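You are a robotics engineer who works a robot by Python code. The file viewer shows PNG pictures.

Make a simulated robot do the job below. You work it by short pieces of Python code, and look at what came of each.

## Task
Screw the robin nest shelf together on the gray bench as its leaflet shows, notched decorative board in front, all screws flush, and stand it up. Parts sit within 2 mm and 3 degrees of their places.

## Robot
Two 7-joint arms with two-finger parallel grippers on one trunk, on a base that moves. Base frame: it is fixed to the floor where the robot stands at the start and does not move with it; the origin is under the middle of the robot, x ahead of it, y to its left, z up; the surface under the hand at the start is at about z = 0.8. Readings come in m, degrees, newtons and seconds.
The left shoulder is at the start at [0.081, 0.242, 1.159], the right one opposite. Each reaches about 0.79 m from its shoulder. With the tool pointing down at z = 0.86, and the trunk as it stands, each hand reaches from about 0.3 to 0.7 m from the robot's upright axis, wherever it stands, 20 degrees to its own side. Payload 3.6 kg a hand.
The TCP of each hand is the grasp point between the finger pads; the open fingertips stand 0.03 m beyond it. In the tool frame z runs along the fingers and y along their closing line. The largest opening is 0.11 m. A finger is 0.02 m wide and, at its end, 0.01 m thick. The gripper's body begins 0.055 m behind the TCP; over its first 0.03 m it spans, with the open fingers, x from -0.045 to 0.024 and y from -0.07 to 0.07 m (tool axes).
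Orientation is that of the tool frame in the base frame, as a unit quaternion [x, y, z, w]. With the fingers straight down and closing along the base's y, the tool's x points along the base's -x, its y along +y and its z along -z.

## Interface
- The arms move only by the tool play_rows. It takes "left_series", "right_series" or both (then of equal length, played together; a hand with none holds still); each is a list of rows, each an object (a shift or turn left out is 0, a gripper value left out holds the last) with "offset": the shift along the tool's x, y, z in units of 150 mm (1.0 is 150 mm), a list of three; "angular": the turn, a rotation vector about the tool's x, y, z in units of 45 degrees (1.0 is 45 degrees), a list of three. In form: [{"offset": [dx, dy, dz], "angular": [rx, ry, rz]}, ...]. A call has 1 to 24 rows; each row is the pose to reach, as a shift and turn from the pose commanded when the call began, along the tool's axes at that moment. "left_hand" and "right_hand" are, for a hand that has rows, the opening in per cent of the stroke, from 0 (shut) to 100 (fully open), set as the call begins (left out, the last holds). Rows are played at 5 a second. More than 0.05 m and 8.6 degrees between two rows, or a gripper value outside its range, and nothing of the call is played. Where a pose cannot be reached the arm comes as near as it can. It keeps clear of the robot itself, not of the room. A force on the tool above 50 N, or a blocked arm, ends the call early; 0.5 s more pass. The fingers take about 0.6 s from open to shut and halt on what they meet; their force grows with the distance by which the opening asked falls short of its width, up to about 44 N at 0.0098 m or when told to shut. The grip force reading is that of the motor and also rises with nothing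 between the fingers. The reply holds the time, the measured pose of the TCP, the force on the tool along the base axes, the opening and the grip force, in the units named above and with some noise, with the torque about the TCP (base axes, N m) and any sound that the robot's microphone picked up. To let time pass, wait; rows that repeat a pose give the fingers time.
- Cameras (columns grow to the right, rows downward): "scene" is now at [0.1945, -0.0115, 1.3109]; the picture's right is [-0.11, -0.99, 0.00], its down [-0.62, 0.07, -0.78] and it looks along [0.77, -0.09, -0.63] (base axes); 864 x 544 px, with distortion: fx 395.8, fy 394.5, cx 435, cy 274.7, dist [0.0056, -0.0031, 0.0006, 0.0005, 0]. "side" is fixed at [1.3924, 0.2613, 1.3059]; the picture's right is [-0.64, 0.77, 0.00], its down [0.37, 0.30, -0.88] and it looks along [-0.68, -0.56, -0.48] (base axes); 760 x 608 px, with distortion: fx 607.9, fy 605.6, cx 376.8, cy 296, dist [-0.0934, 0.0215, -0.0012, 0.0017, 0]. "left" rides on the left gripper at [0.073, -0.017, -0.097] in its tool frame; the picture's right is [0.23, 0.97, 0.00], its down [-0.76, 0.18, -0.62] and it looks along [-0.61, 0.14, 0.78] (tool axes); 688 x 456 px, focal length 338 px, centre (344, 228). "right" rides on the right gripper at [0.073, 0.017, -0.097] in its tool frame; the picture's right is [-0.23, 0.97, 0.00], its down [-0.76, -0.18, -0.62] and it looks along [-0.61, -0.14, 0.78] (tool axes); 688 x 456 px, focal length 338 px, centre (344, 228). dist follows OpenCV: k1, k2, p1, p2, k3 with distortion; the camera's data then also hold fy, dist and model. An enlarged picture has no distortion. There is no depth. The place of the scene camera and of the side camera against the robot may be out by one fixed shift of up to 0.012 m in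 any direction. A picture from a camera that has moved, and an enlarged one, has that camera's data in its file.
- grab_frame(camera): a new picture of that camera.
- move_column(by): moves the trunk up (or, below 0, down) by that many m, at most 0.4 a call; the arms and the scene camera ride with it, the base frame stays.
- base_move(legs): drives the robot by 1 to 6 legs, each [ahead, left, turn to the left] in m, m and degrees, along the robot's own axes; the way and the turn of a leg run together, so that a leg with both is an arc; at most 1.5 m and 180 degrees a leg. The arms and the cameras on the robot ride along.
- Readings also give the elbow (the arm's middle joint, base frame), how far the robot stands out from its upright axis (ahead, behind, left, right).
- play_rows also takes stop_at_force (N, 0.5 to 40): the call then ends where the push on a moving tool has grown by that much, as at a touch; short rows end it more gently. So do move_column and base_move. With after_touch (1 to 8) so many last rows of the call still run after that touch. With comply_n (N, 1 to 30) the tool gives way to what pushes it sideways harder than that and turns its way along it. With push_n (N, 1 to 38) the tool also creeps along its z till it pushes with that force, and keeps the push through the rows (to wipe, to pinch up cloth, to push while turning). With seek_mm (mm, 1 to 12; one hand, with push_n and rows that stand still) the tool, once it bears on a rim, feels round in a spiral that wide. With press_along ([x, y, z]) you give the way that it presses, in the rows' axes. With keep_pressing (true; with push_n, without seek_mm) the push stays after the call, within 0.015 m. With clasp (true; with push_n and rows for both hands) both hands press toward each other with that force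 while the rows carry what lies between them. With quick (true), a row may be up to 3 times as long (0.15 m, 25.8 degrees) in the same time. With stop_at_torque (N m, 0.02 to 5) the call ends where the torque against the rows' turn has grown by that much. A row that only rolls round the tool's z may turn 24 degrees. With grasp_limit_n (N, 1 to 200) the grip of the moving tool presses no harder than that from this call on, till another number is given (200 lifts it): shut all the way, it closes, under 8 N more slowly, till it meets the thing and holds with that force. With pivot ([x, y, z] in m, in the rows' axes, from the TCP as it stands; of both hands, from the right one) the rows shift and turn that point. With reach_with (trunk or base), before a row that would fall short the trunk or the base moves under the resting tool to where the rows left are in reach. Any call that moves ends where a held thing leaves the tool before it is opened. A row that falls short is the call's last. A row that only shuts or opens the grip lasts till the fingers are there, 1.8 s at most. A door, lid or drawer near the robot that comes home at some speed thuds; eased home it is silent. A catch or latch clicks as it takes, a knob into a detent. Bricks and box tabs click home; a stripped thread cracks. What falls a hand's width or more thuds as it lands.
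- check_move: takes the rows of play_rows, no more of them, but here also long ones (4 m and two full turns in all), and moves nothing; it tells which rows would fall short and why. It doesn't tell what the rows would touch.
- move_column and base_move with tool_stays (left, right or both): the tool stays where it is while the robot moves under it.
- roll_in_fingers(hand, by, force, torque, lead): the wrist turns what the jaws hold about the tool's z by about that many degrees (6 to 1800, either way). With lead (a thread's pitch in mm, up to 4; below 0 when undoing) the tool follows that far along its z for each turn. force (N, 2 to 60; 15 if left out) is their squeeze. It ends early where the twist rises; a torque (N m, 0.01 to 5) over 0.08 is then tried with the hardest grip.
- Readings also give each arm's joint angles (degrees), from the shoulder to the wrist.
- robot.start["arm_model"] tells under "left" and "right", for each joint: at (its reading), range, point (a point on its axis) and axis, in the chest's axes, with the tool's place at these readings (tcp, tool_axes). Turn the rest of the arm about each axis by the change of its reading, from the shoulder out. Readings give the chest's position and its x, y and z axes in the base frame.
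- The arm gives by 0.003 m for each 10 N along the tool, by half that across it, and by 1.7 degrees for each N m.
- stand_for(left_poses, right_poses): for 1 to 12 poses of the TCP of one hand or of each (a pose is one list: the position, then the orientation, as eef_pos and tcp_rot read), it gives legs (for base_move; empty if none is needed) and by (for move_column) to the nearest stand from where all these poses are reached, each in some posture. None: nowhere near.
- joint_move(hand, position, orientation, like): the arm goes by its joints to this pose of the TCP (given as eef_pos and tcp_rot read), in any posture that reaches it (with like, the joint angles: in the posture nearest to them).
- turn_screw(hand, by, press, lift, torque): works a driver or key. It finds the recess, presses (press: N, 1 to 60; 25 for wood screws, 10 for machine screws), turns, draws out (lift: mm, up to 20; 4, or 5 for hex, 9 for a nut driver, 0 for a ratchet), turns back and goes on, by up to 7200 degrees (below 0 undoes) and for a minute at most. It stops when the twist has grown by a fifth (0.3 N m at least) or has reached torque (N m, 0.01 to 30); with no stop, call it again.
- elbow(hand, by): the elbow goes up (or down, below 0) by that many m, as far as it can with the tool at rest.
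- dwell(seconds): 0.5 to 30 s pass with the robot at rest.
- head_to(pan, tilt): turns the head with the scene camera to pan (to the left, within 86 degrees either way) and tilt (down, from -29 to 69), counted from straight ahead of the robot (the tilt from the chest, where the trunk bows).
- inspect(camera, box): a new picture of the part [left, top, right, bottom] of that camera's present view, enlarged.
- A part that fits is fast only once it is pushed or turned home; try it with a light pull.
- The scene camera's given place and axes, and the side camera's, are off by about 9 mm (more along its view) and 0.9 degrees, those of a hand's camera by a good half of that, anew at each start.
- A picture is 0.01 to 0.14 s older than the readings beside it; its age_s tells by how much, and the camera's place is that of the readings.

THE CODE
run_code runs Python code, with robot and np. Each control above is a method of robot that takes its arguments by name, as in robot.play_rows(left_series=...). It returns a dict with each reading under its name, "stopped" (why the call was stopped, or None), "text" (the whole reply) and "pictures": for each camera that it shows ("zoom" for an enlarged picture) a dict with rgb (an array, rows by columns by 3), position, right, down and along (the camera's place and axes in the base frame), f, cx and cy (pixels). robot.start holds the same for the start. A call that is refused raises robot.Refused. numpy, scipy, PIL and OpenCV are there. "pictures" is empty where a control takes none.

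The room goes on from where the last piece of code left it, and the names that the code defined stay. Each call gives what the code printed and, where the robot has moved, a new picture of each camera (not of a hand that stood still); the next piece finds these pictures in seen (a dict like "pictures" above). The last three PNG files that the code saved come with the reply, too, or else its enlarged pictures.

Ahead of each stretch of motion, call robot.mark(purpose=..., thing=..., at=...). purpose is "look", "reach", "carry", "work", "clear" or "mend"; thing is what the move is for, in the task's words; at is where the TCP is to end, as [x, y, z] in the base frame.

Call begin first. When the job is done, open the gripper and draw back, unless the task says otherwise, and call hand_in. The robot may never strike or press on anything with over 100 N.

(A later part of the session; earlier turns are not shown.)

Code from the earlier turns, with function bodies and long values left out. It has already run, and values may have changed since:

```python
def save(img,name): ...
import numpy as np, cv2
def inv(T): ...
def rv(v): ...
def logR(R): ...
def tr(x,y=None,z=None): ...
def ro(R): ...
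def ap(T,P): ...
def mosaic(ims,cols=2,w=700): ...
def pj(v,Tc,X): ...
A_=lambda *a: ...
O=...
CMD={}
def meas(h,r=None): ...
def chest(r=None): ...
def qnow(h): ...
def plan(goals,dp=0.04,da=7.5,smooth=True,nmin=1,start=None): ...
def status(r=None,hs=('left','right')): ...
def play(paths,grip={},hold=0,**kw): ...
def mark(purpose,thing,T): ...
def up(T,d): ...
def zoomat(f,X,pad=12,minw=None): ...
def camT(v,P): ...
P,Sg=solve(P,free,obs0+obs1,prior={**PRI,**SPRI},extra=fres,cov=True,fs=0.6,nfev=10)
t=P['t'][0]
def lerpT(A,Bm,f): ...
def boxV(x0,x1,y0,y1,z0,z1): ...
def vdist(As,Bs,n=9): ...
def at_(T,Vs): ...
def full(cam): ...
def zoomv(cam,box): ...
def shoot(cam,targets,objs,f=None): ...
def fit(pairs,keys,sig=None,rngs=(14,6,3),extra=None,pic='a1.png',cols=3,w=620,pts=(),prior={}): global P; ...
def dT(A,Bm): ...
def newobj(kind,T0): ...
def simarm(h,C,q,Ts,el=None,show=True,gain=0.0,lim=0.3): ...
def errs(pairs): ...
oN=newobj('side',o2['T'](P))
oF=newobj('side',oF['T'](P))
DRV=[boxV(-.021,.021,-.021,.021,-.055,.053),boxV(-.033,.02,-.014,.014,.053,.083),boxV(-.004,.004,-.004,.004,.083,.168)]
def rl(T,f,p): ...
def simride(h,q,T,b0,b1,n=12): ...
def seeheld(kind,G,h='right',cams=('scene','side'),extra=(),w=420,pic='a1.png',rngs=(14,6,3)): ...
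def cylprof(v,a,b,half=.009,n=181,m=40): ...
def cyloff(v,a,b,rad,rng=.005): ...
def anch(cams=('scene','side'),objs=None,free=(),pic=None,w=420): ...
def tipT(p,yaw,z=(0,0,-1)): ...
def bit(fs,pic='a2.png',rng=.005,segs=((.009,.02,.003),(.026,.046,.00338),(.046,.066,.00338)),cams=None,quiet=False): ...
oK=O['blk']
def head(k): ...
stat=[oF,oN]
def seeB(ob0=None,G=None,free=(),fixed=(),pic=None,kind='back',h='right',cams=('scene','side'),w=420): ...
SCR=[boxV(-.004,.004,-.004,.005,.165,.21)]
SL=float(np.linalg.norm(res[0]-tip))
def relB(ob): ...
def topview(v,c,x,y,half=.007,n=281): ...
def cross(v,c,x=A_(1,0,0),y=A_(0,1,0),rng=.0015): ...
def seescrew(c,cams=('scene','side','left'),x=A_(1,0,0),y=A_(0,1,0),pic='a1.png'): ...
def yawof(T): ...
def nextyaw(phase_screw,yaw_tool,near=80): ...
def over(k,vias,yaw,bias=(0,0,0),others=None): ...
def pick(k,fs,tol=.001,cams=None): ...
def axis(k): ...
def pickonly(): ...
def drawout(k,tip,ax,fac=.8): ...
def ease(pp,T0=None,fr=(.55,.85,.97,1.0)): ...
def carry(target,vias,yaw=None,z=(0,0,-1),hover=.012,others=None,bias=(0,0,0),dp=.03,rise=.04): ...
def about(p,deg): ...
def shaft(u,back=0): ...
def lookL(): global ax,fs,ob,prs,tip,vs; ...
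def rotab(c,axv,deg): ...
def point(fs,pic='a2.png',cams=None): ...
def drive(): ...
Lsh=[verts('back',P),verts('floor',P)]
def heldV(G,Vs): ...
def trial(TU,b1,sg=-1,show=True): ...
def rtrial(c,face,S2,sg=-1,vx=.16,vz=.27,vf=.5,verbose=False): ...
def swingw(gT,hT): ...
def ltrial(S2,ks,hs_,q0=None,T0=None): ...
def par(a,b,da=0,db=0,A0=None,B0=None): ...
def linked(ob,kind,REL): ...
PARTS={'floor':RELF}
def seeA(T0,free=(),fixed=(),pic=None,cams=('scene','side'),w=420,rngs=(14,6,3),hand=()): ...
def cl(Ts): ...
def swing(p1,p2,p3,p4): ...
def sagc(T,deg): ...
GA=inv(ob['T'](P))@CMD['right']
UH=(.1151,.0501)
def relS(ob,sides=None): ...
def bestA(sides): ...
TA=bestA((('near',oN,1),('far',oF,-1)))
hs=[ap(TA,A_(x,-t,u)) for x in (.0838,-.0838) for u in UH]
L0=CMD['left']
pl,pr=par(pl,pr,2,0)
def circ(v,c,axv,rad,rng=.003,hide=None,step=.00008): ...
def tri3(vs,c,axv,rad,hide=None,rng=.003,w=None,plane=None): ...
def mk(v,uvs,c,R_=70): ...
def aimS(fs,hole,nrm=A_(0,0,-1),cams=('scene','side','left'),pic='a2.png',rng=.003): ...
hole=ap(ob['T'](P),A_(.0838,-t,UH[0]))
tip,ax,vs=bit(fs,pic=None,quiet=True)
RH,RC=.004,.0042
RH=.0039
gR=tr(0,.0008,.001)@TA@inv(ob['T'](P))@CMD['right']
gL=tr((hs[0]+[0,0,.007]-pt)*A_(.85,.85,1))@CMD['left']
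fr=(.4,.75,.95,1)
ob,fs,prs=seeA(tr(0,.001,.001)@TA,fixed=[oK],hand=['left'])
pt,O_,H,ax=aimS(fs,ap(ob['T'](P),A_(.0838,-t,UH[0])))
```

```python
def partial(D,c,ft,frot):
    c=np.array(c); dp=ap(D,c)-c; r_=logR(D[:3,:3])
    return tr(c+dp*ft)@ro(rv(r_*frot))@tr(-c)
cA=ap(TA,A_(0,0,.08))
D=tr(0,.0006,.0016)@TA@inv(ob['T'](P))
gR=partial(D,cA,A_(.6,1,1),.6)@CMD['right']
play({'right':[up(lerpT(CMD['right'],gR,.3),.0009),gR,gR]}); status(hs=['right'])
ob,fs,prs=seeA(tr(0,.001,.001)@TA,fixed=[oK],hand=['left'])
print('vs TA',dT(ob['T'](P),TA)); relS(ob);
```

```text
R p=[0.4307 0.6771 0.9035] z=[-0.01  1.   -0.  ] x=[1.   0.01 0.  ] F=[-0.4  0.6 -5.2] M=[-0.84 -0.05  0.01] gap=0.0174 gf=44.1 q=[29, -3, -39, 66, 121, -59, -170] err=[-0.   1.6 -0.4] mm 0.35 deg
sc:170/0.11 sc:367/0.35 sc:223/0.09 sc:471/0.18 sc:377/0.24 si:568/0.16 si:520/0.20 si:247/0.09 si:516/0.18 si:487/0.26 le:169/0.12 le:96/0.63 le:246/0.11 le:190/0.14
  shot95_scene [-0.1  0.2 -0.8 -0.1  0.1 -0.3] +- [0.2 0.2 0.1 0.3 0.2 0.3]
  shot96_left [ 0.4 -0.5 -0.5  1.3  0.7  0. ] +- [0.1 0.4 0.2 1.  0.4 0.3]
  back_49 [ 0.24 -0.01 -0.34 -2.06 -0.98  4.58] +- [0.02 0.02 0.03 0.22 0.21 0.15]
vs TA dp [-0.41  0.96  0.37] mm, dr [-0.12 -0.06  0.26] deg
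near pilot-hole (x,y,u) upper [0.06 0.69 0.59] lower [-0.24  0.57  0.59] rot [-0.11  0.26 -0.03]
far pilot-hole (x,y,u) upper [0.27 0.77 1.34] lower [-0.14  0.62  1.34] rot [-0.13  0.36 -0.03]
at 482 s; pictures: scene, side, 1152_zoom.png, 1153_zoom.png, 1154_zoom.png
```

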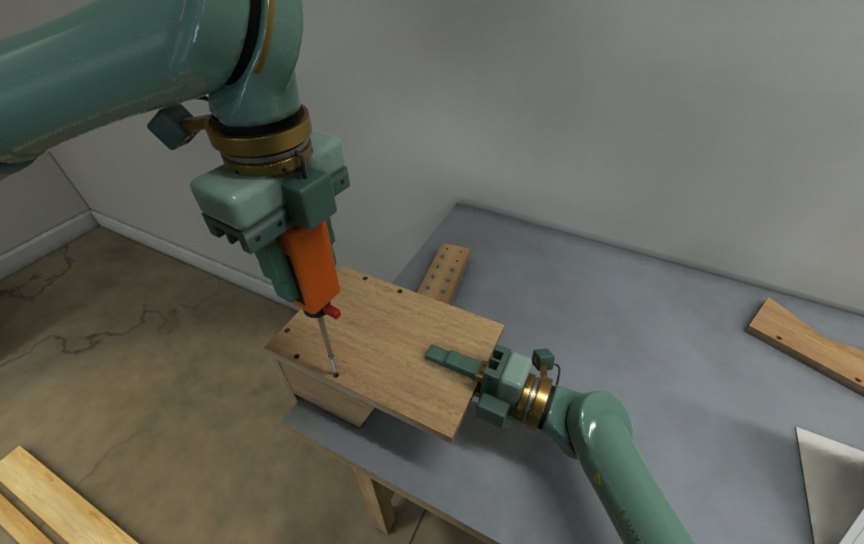

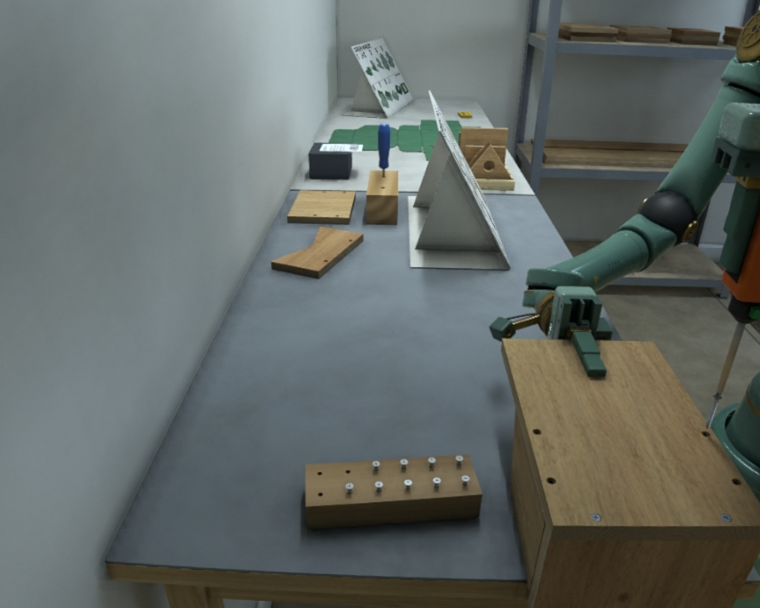

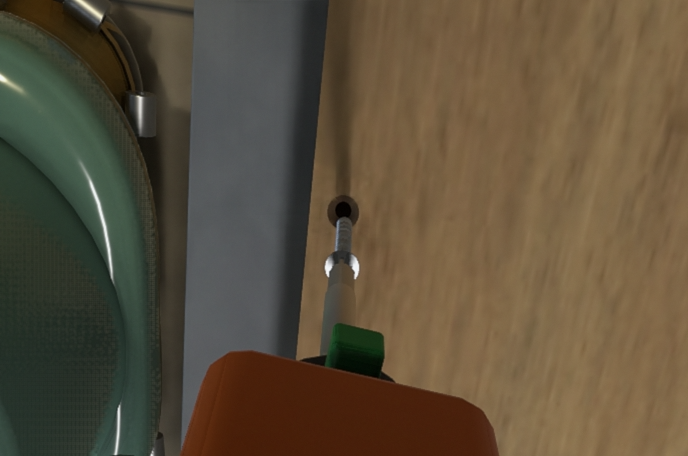

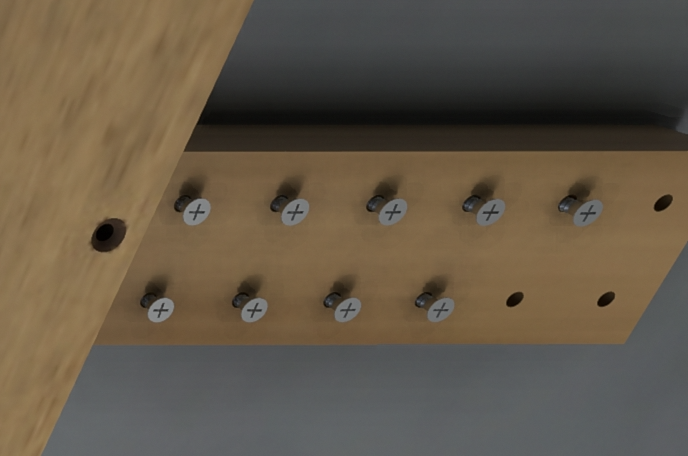

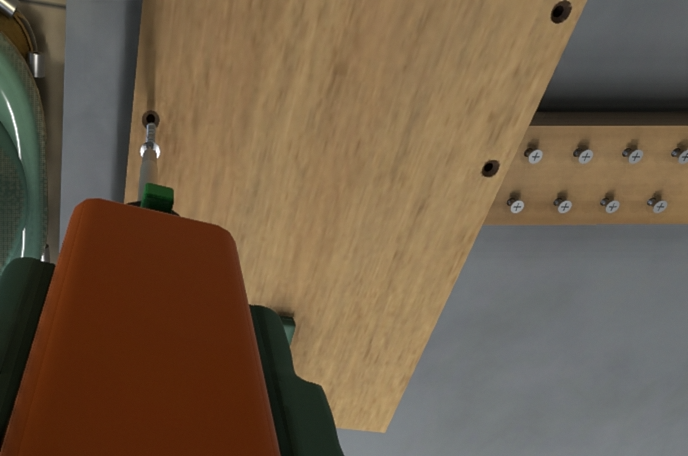

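```python
gR=tr(0,-.0009,-.0009)@about(ap(TA,A_(.0838,0,.08)),-.15)@CMD['right']
play({'right':[tr(0,0,.0005)@lerpT(CMD['right'],gR,.6),gR,gR]}); status(hs=['right'])
def seeSides(T0,freeS=('N','F'),pic=None,hand=('left',)):
    global oN,oF,stat
    fr_=[]
    if 'N' in freeS: oN=newobj('side',oN['T'](P)); fr_.append(oN)
    if 'F' in freeS: oF=newobj('side',oF['T'](P)); fr_.append(oF)
    ob=newobj('back',T0); parts=[ob]+[linked(ob,k.rstrip('NF'),R_) for k,R_ in PARTS.items()]
    allo=[s_ for s_,k in ((oF,'sideF'),(oN,'sideN')) if k not in PARTS]+[oK,O['bench']]+parts; fs={c:full(c) for c in ['scene','side']+list(hand)}; prs=[]
    for c in fs: prs+=shoot(c,[o_ for o_ in allo if o_['kind']!='bench'],[o_ for o_ in allo if o_['kind']!='bench'],fs[c])
    pri={o_['key']:(np.zeros(6),A_(.002,.002,.0001,.001,.01,.02)) for o_ in fr_}
    fit(prs,[ob['key']]+[o_['key'] for o_ in fr_]+[oK['key']],pic=pic,w=380,rngs=(8,5,3),cols=4,prior=pri)
    return ob,{c:fs[c] for c in ('scene','side')},prs
oN0,oF0=oN,oF
ob,fs,prs=seeA(tr(0,.0003,.0005)@TA,fixed=[oK],hand=['left'])
print('vs TA',dT(ob['T'](P),TA)); relS(ob);
ob,fs,prs=seeSides(ob['T'](P)); relS(ob);
def joints(fs,pic='a1.png'):
    Tb=ob['T'](P)
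    zz=[zoomat(fs['scene'],ap(Tb,np.array([A_(.0925,-.017,0),A_(.0925,.04,.06)])),pad=3),zoomat(fs['scene'],ap(Tb,np.array([A_(.0925,-.017,.13),A_(.0925,.04,.18)])),pad=3),
        zoomat(fs['side'],ap(Tb,np.array([A_(-.0925,-.017,0),A_(-.0925,.04,.06)])),pad=3),zoomat(fs['side'],ap(Tb,np.array([A_(-.0925,-.017,.13),A_(-.0925,.04,.18)])),pad=3)]
    save(mosaic([z['rgb'] for z in zz],2,700),pic)
joints(fs)
```

```text
R p=[0.43   0.6754 0.9029] z=[0.003 1.    0.006] x=[ 1.    -0.003  0.   ] F=[ 0.5 -0.7 -3.1] M=[-0.73 -0.13 -0.02] gap=0.0174 gf=44.3 q=[28, -3, -39, 66, 120, -59, -170] err=[-0.2  1.1 -0.1] mm 0.79 deg
sc:171/0.10 sc:345/0.30 sc:220/0.10 sc:453/0.14 sc:365/0.15 si:528/0.21 si:477/0.25 si:246/0.09 si:496/0.20 si:437/0.28 le:169/0.13 le:94/0.70 le:243/0.10 le:187/0.17
  shot97_scene [-0.4  0.1 -0.5 -0.   0.5 -1. ] +- [0.2 0.2 0.1 0.3 0.2 0.3]
  shot98_left [ 0.5 -0.4 -0.4  1.2  0.9 -0.4] +- [0.1 0.4 0.2 1.  0.4 0.3]
  back_50 [-0.13 -0.18 -0.06  1.21 -0.32 -5.66] +- [0.02 0.02 0.03 0.22 0.21 0.15]
vs TA dp [0.68 0.13 0.61] mm, dr [ 0.07 -0.02 -0.32] deg
near pilot-hole (x,y,u) upper [-0.05  0.61  0.62] lower [0.32 0.7  0.62] rot [ 0.08 -0.32  0.01]
far pilot-hole (x,y,u) upper [ 0.17  0.58 -0.35] lower [ 0.42  0.64 -0.35] rot [ 0.06 -0.22  0.  ]
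sc:171/0.10 sc:349/0.26 sc:220/0.10 sc:459/0.13 sc:363/0.17 si:527/0.19 si:485/0.23 si:247/0.13 si:494/0.18 si:461/0.24 le:166/0.08 le:95/0.30 le:245/0.07 le:188/0.14
  shot97_scene [-0.4  0.7 -0.5  0.7  0.6 -0.4] +- [0.2 0.2 0.1 0.3 0.3 0.3]
  shot98_left [ 0.3 -0.3 -0.3  1.6  1.1 -0. ] +- [0.2 0.4 0.3 1.  0.5 0.4]
  back_53 [-0.06 -0.05 -0.09  0.24 -0.09 -0.3 ] +- [0.03 0.04 0.05 0.23 0.22 0.17]
  side_51 [-0.15 -0.13  0.25  0.52  1.19 -7.23] +- [0.06 0.09 0.09 0.73 1.1  0.66]
  side_52 [ 0.32  2.36  0.   -0.38 -0.44 -0.78] +- [0.06 0.27 0.1  0.97 0.91 0.49]
  blk0 [653.54 790.73 144.05] +- [0.02 0.03 0.38]
near pilot-hole (x,y,u) upper [0.19 0.28 0.75] lower [0.11 0.35 0.75] rot [ 0.06  0.07 -0.06]
far pilot-hole (x,y,u) upper [-0.16  0.49 -2.8 ] lower [ 0.06  0.6  -2.8 ] rot [ 0.1  -0.2   0.02]
at 483 s; pictures: scene, side, a1.png
```

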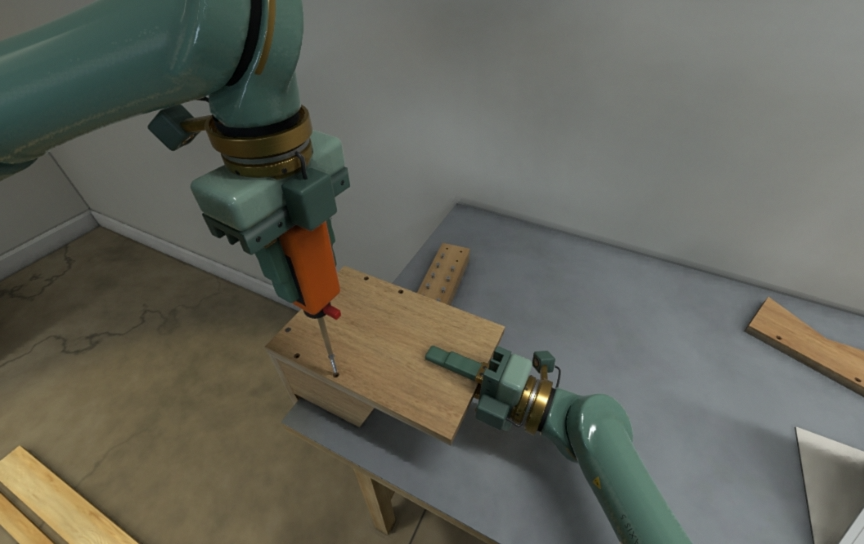

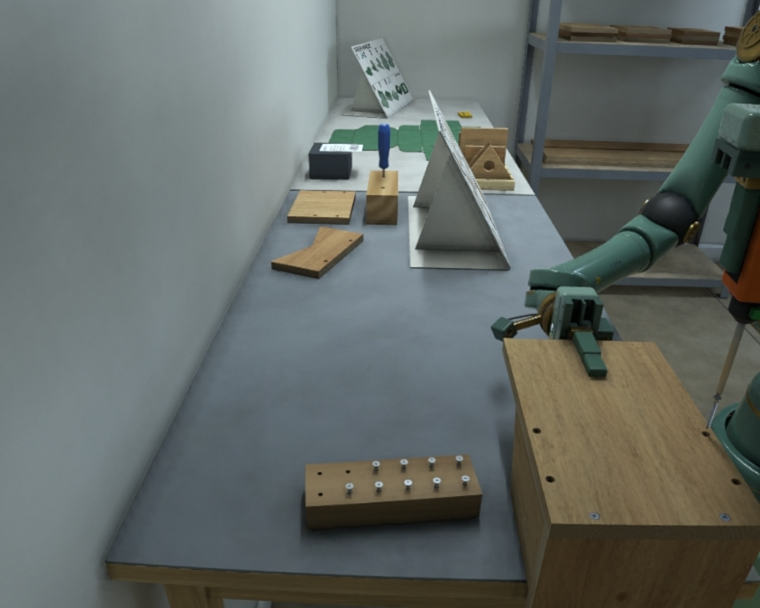

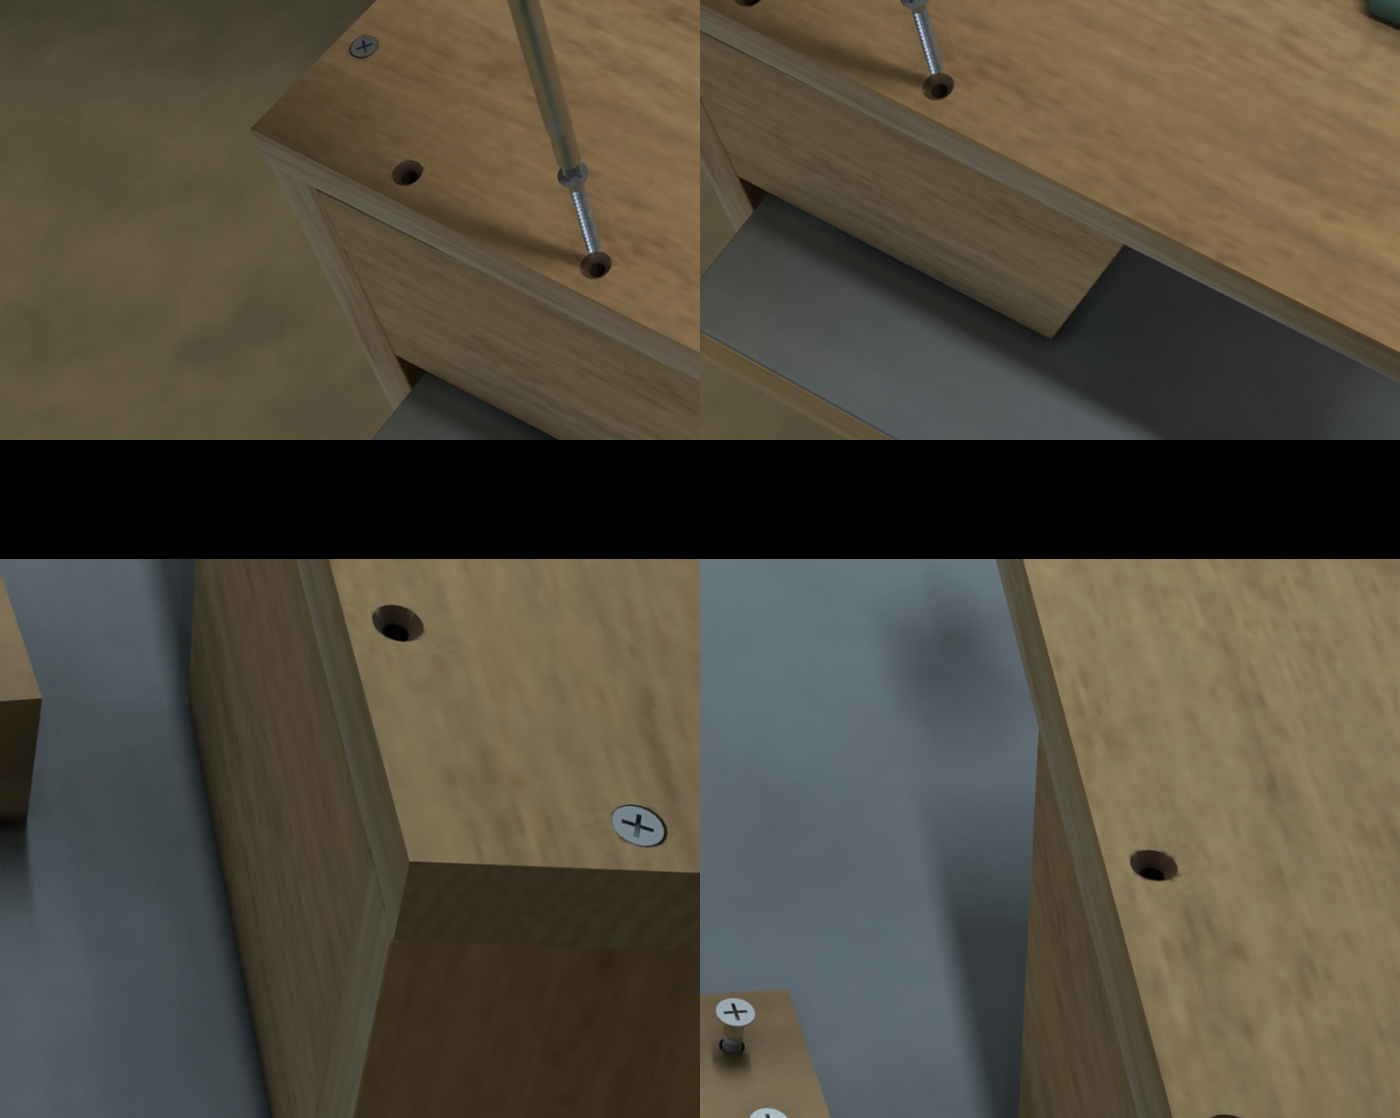

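```python
oF=oF0; stat=[oF,oN]
gR=tr(0,-.001,0)@CMD['right']
play({'right':[lerpT(CMD['right'],gR,.6),gR,gR]}); status(hs=['right'])
stat=[]
ob,fs,prs=seeSides(ob['T'](P),freeS=('N',)); relS(ob); print('vs TA',dT(ob['T'](P),TA))
joints(fs)
pt,O_,H,ax=aimS(fs,ap(ob['T'](P),A_(.0838,-t,UH[0]))); print('point-hole',(pt-O_)*1e3)
```

```text
R p=[0.4306 0.674  0.9033] z=[-0.001  1.     0.01 ] x=[ 1.     0.001 -0.002] F=[-0.2  0.6 -2.8] M=[-0.68 -0.13  0.04] gap=0.0174 gf=43.7 q=[28, -3, -39, 66, 121, -59, -170] err=[0.3 0.6 0.3] mm 0.92 deg
sc:172/0.09 sc:358/0.30 sc:220/0.10 sc:468/0.14 sc:368/0.17 si:526/0.21 si:477/0.28 si:247/0.13 si:497/0.20 si:444/0.31 le:169/0.12 le:95/0.26 le:245/0.09 le:189/0.10
  shot100_left [ 0.4 -0.2 -0.5  1.6  0.8 -0.3] +- [0.2 0.4 0.3 1.  0.5 0.4]
  shot99_scene [-0.3  0.4 -0.6  0.3  0.5 -0.4] +- [0.2 0.2 0.1 0.3 0.3 0.3]
  back_55 [ 0.17 -1.    0.02  4.37  0.56  3.24] +- [0.03 0.04 0.05 0.23 0.21 0.17]
  side_54 [ 0.1  -0.57  0.2   0.2  -2.17  2.17] +- [0.05 0.08 0.09 0.72 1.03 0.67]
  blk0 [653.53 790.75 144.07] +- [0.02 0.03 0.38]
near pilot-hole (x,y,u) upper [0.21 0.27 0.1 ] lower [0.06 0.62 0.1 ] rot [0.3  0.14 0.09]
far pilot-hole (x,y,u) upper [ 0.19  0.6  -1.12] lower [ 0.26  0.97 -1.12] rot [ 0.32 -0.06  0.03]
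vs TA dp [ 0.38 -0.88  1.2 ] mm, dr [ 0.33  0.01 -0.16] deg
  tip [0.347  0.7968 0.9518] vs cmd [ 2.51 -0.23 -1.61] axis [-0.009  0.007 -1.   ]
  head ['sc 2.3', 'si 3.0', 'le 3.7'] [ 0.05 -0.02  0.03  0.01  0.06  0.01] vs shaft [-0.12 -0.2   0.4 ] 
  hole ['sc 2.4', 'si 2.9', 'le 2.4'] [ 0.04  0.01  0.02  0.03  0.04  0.01 -0.05] vs model [0.01 0.03 0.11]
point-hole [-0.0094  0.1229  5.9367]
at 483 s; pictures: scene, side, a1.png, a2.png
```

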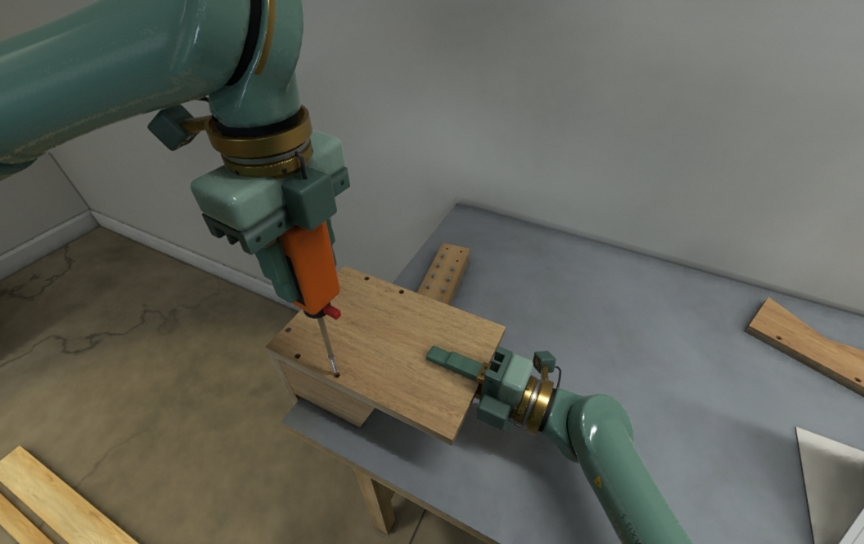

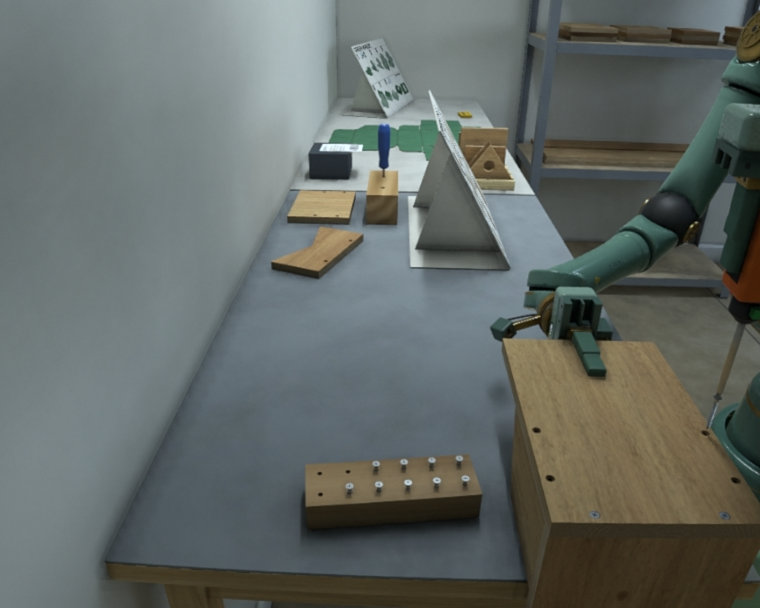

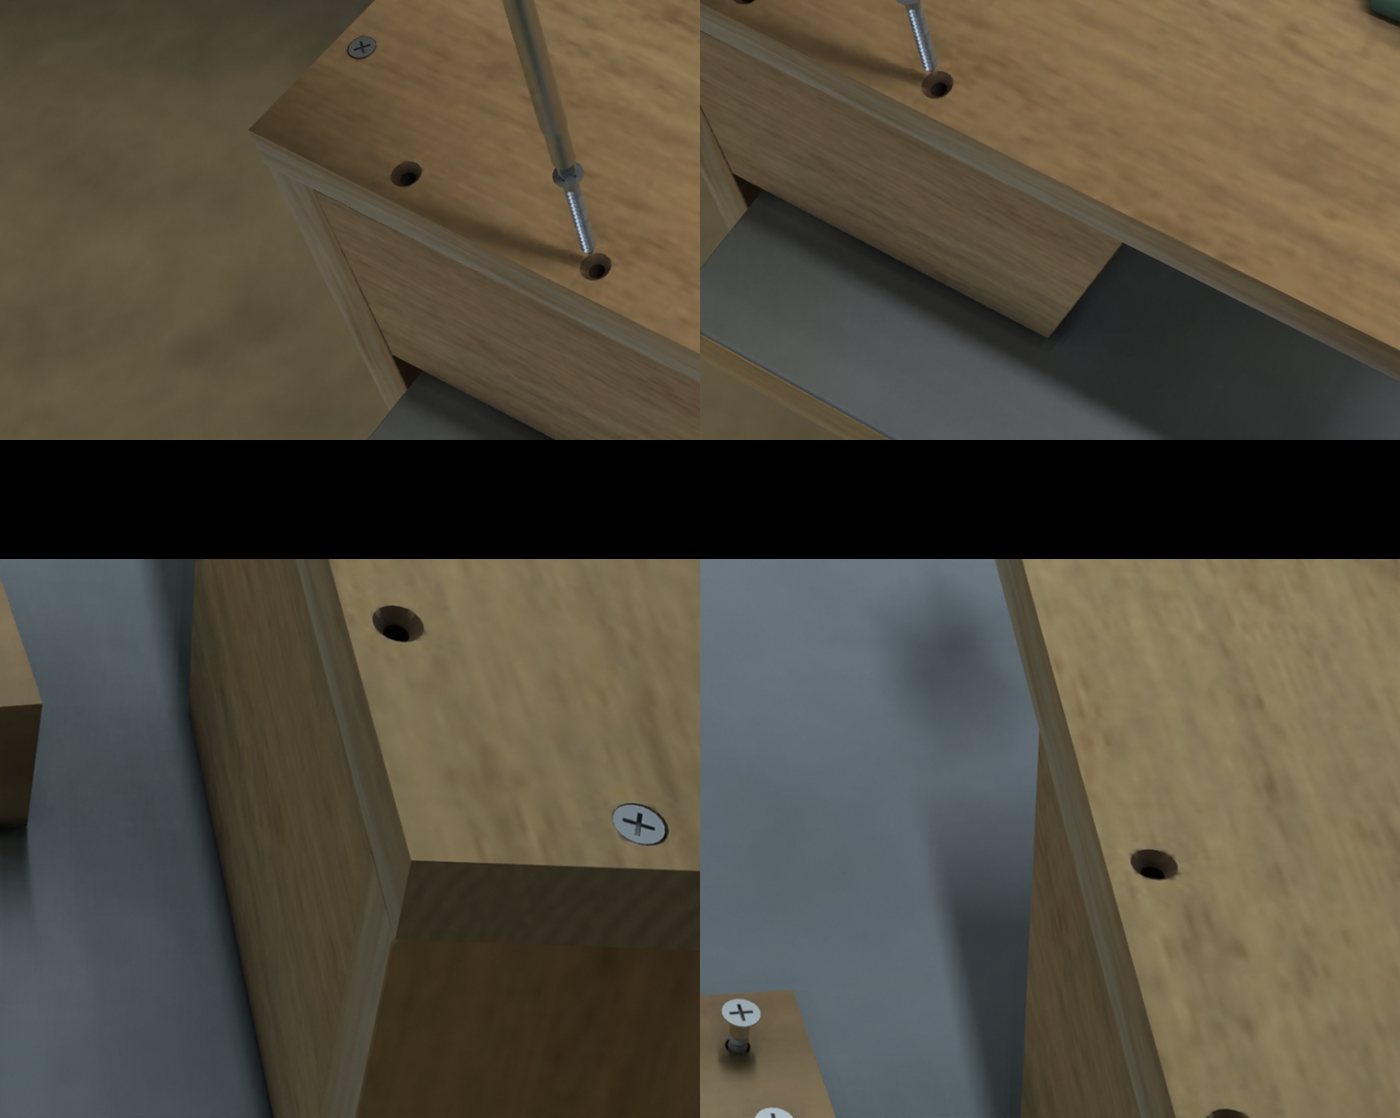

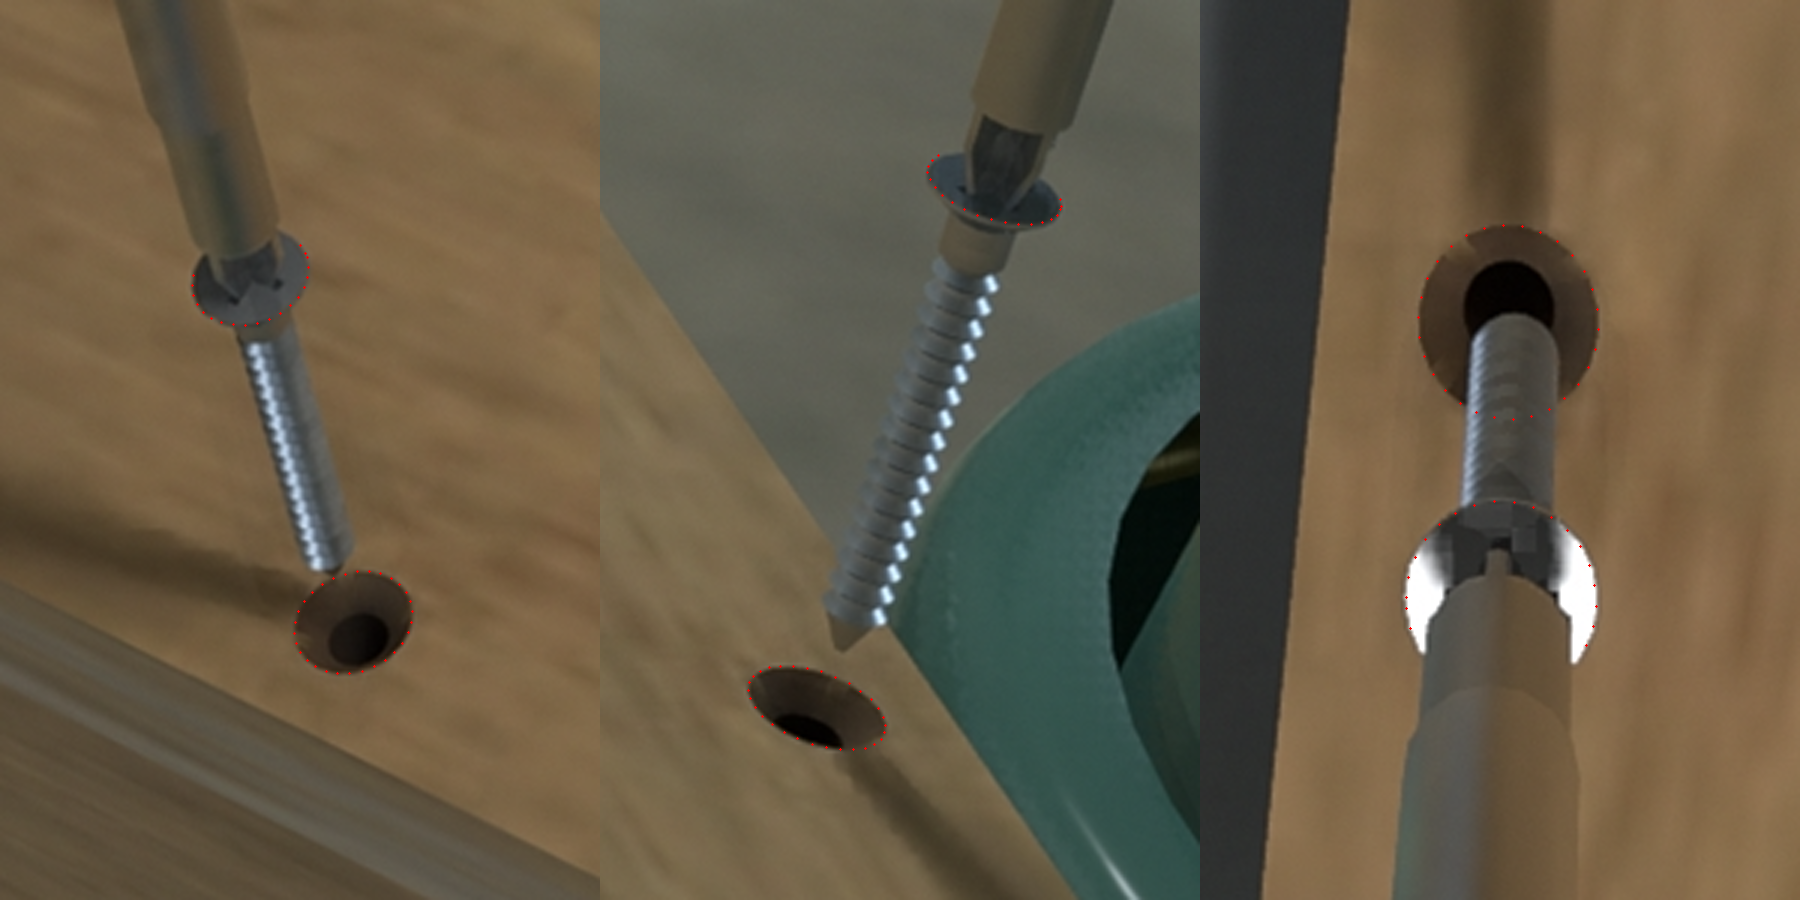

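```python
L0=CMD['left']
dd=[2,5,8,11,14,17,20,22,23.5,24.5,25.5,26.5,27.5,28.5,29.5,30.5,31.5,32.5,33.5,33.5,33.5,33.5,33.5,33.5]
mark('work','screw',up(L0,-.0335))
r=play({'left':[up(L0,-d_*1e-3) for d_ in dd]},stop_at_force=24); status()
print([l for l in r['text'].split('\n') if 'sound' in l or 'mean' in l])
ob,fs,prs=seeSides(ob['T'](P),freeS=('N',)); relS(ob); print('vs TA',dT(ob['T'](P),TA))
pt,O_,H,ax=aimS(fs,ap(ob['T'](P),A_(.0838,-t,UH[0]))); print('head-hole',(H-O_)*1e3)
```

```text
> left_mean force: [0.26, 0.69, 8.51]
  > right_mean force: [0.99, 0.48, -3.84]
 L p=[0.3457 0.794  1.0916] z=[ 0.001  0.004 -1.   ] x=[0.08  0.997 0.004] F=[-0.3  0.5  7.8] M=[0.06 0.03 0.13] gap=0.0417 gf=44.2 q=[83, 65, -64, 130, 142, -131, 15] err=[ 1.7 -0.8  3.7] mm 0.45 deg
 R p=[0.4303 0.6738 0.9034] z=[0.001 1.    0.007] x=[ 1.    -0.001 -0.002] F=[-0.   1.1 -3.9] M=[-0.66 -0.02  0.01] gap=0.0174 gf=43.9 q=[28, -3, -39, 66, 121, -59, -170] err=[0.  0.5 0.4] mm 0.78 deg
['left_mean force: [0.26, 0.69, 8.51]', 'right_mean force: [0.99, 0.48, -3.84]']
sc:169/0.12 sc:315/0.24 sc:220/0.10 sc:440/0.13 sc:344/0.16 si:519/0.20 si:470/0.27 si:247/0.13 si:495/0.17 si:431/0.27 le:116/0.20 le:85/0.36 le:155/0.38 le:159/0.33
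  shot103_scene [-0.3  1.  -0.6  1.3  0.6 -0.2] +- [0.4 0.3 0.1 0.4 0.5 0.4]
  shot104_scene [-0.4  0.2 -0.4  0.   0.5 -0.1] +- [0.2 0.3 0.1 0.4 0.3 0.3]
  shot105_left [  1.1  -5.9   0.7 -13.7   6.2   1. ] +- [0.4 0.5 0.4 1.4 1.4 0.7]
  back_57 [ 0.13 -0.41  0.11 -1.12  0.43 -1.53] +- [0.03 0.04 0.05 0.23 0.23 0.17]
  side_56 [ 0.44  0.52  0.09  0.19 -1.88 -1.65] +- [0.06 0.09 0.09 0.76 1.09 0.61]
  blk0 [653.54 790.75 144.27] +- [0.02 0.03 0.41]
near pilot-hole (x,y,u) upper [ 0.08  0.31 -0.7 ] lower [-0.08  0.57 -0.7 ] rot [0.23 0.14 0.23]
far pilot-hole (x,y,u) upper [ 0.37  0.65 -1.66] lower [ 0.53  0.94 -1.66] rot [ 0.26 -0.14  0.05]
vs TA dp [ 0.72 -1.3   1.15] mm, dr [ 0.27  0.03 -0.24] deg
  tip [0.3474 0.7955 0.9236] vs cmd [ 2.89 -1.54  3.7 ] axis [-0.003  0.008 -1.   ]
  head ['sc 1.9', 'si 2.3', 'le 4.3'] [-0.1  -0.04  0.01  0.08 -0.06 -0.36] vs shaft [ 0.63  0.95 -0.94] 
  hole ['sc 2.2', 'si 2.1', 'le 2.0'] [-0.09 -0.01 -0.01  0.08 -0.04 -0.25 -0.06] vs model [0.18 0.16 0.13]
head-hole [ 0.946  -0.2759 14.2147]
at 493 s; pictures: scene, left, side, a2.png
```

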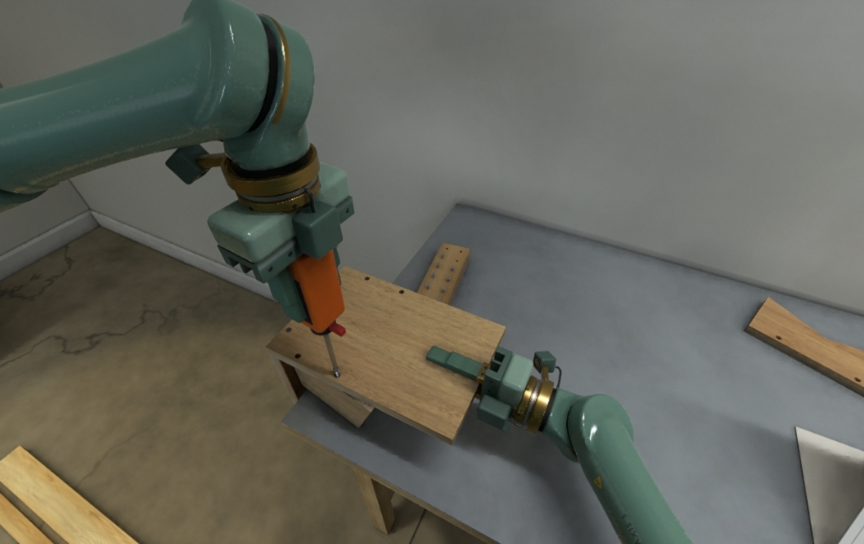

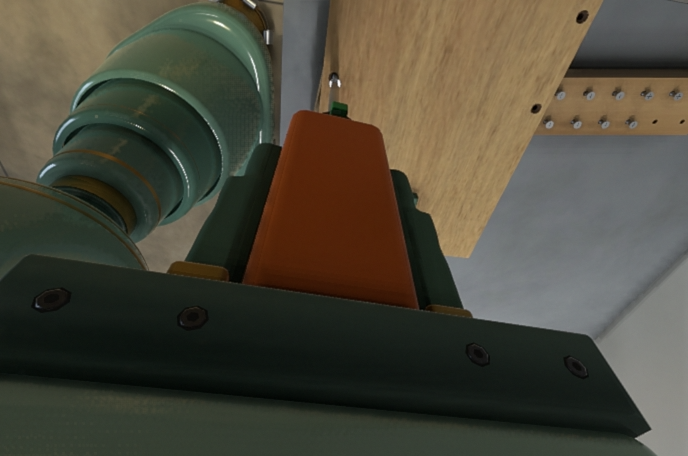

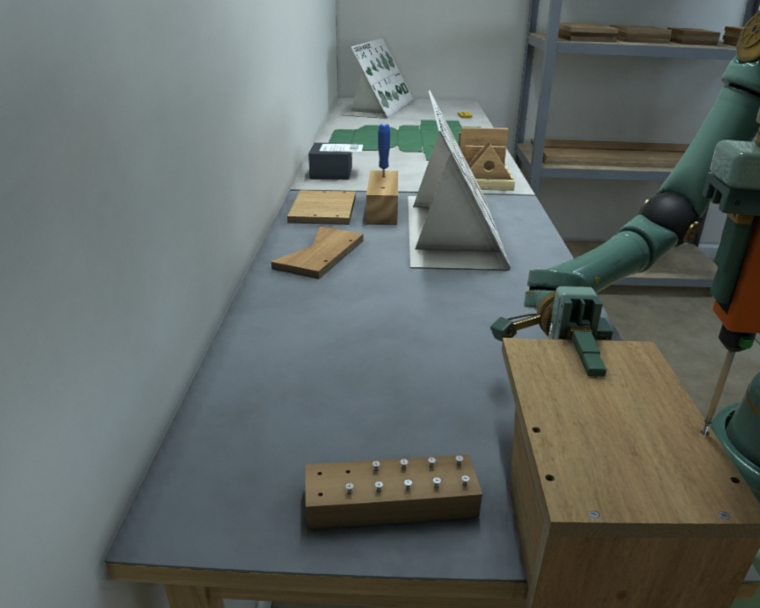

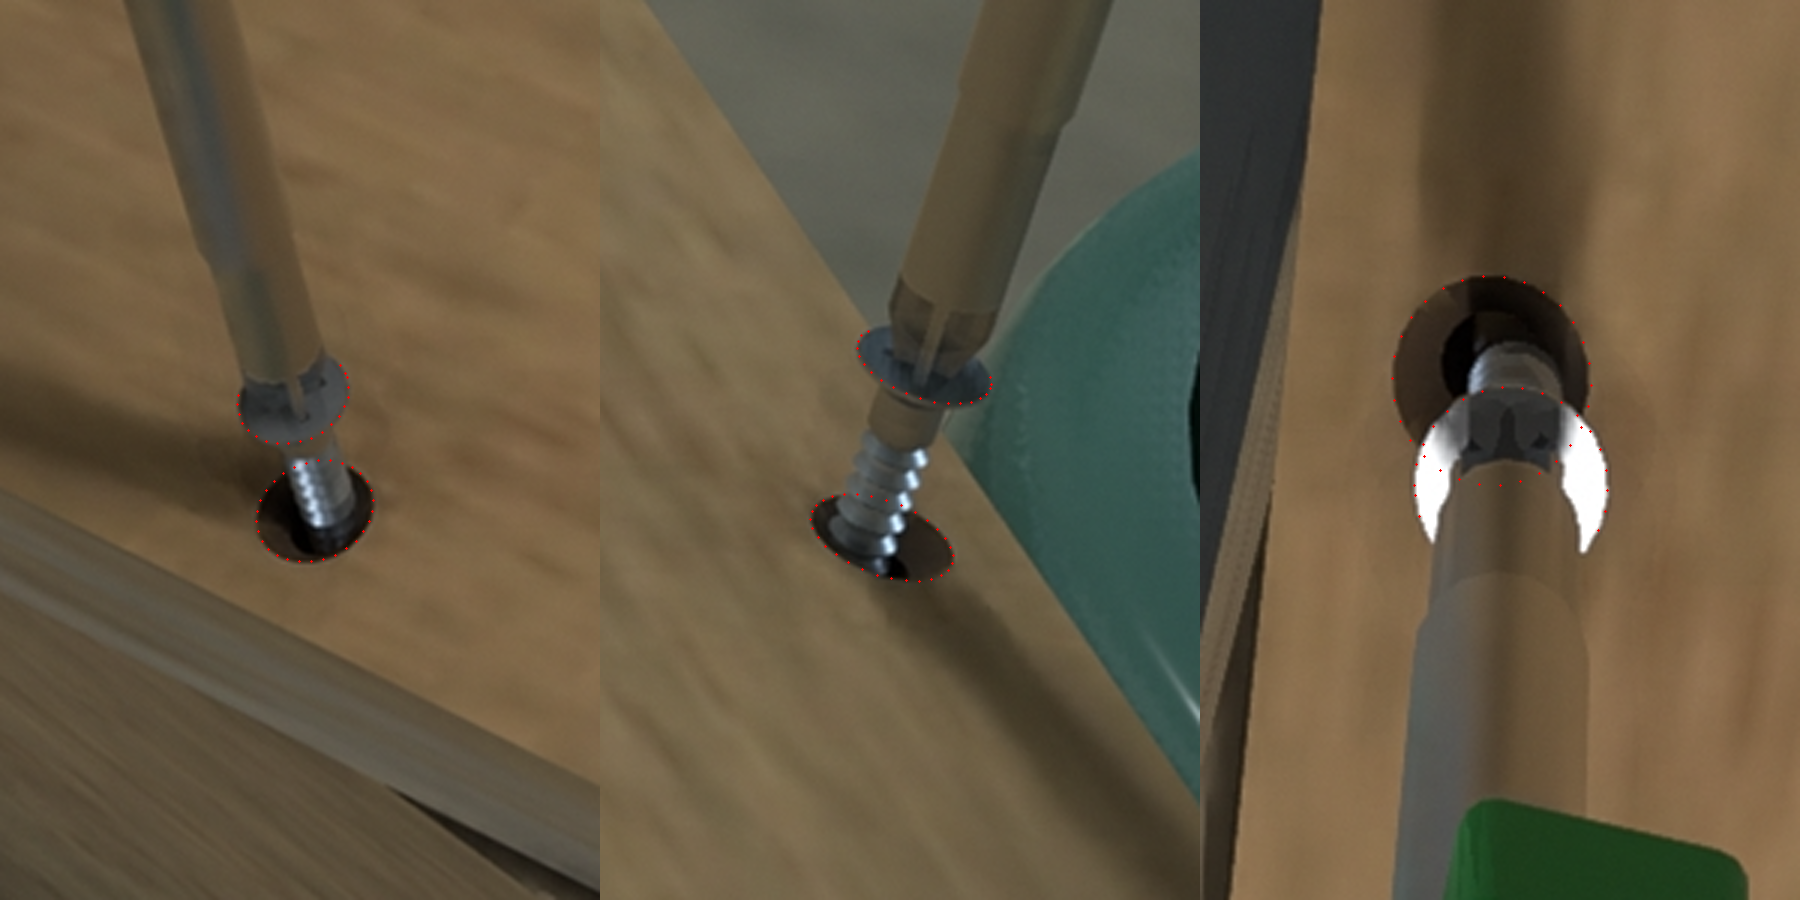

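```python
mark('mend','side board',up(CMD['left'],.004))
r=play({'left':[up(CMD['left'],.004)]}); status()
fs={c:full(c) for c in ('scene','side','right','left')}
Tb=ob['T'](P)
zz=[zoomat(fs['scene'],ap(Tb,boxV(.05,.12,-.02,.1,0,.19)),pad=5),zoomv('right',[350,60,620,280]),zoomv('left',[250,0,420,120]),zoomat(fs['side'],ap(Tb,boxV(-.1,-.08,-.02,.1,0,.19)),pad=5)]
save(mosaic([z['rgb'] for z in zz],2,760),'a1.png')
```

```text
L p=[0.347  0.7954 1.0907] z=[-0.003 -0.001 -1.   ] x=[ 0.085  0.996 -0.001] F=[ 0.2 -0.8 -4.8] M=[-0.11  0.04  0.05] gap=0.0417 gf=43.8 q=[83, 65, -64, 130, 142, -131, 14] err=[ 3.   0.5 -1.2] mm 0.21 deg
 R p=[0.4307 0.6736 0.9036] z=[0.003 1.    0.008] x=[ 1.    -0.003 -0.004] F=[-0.9  0.1 -2.8] M=[-0.67 -0.09 -0.02] gap=0.0174 gf=44.0 q=[28, -3, -39, 66, 121, -59, -170] err=[0.4 0.3 0.6] mm 0.88 deg
at 494 s; pictures: scene, side, a1.png
```

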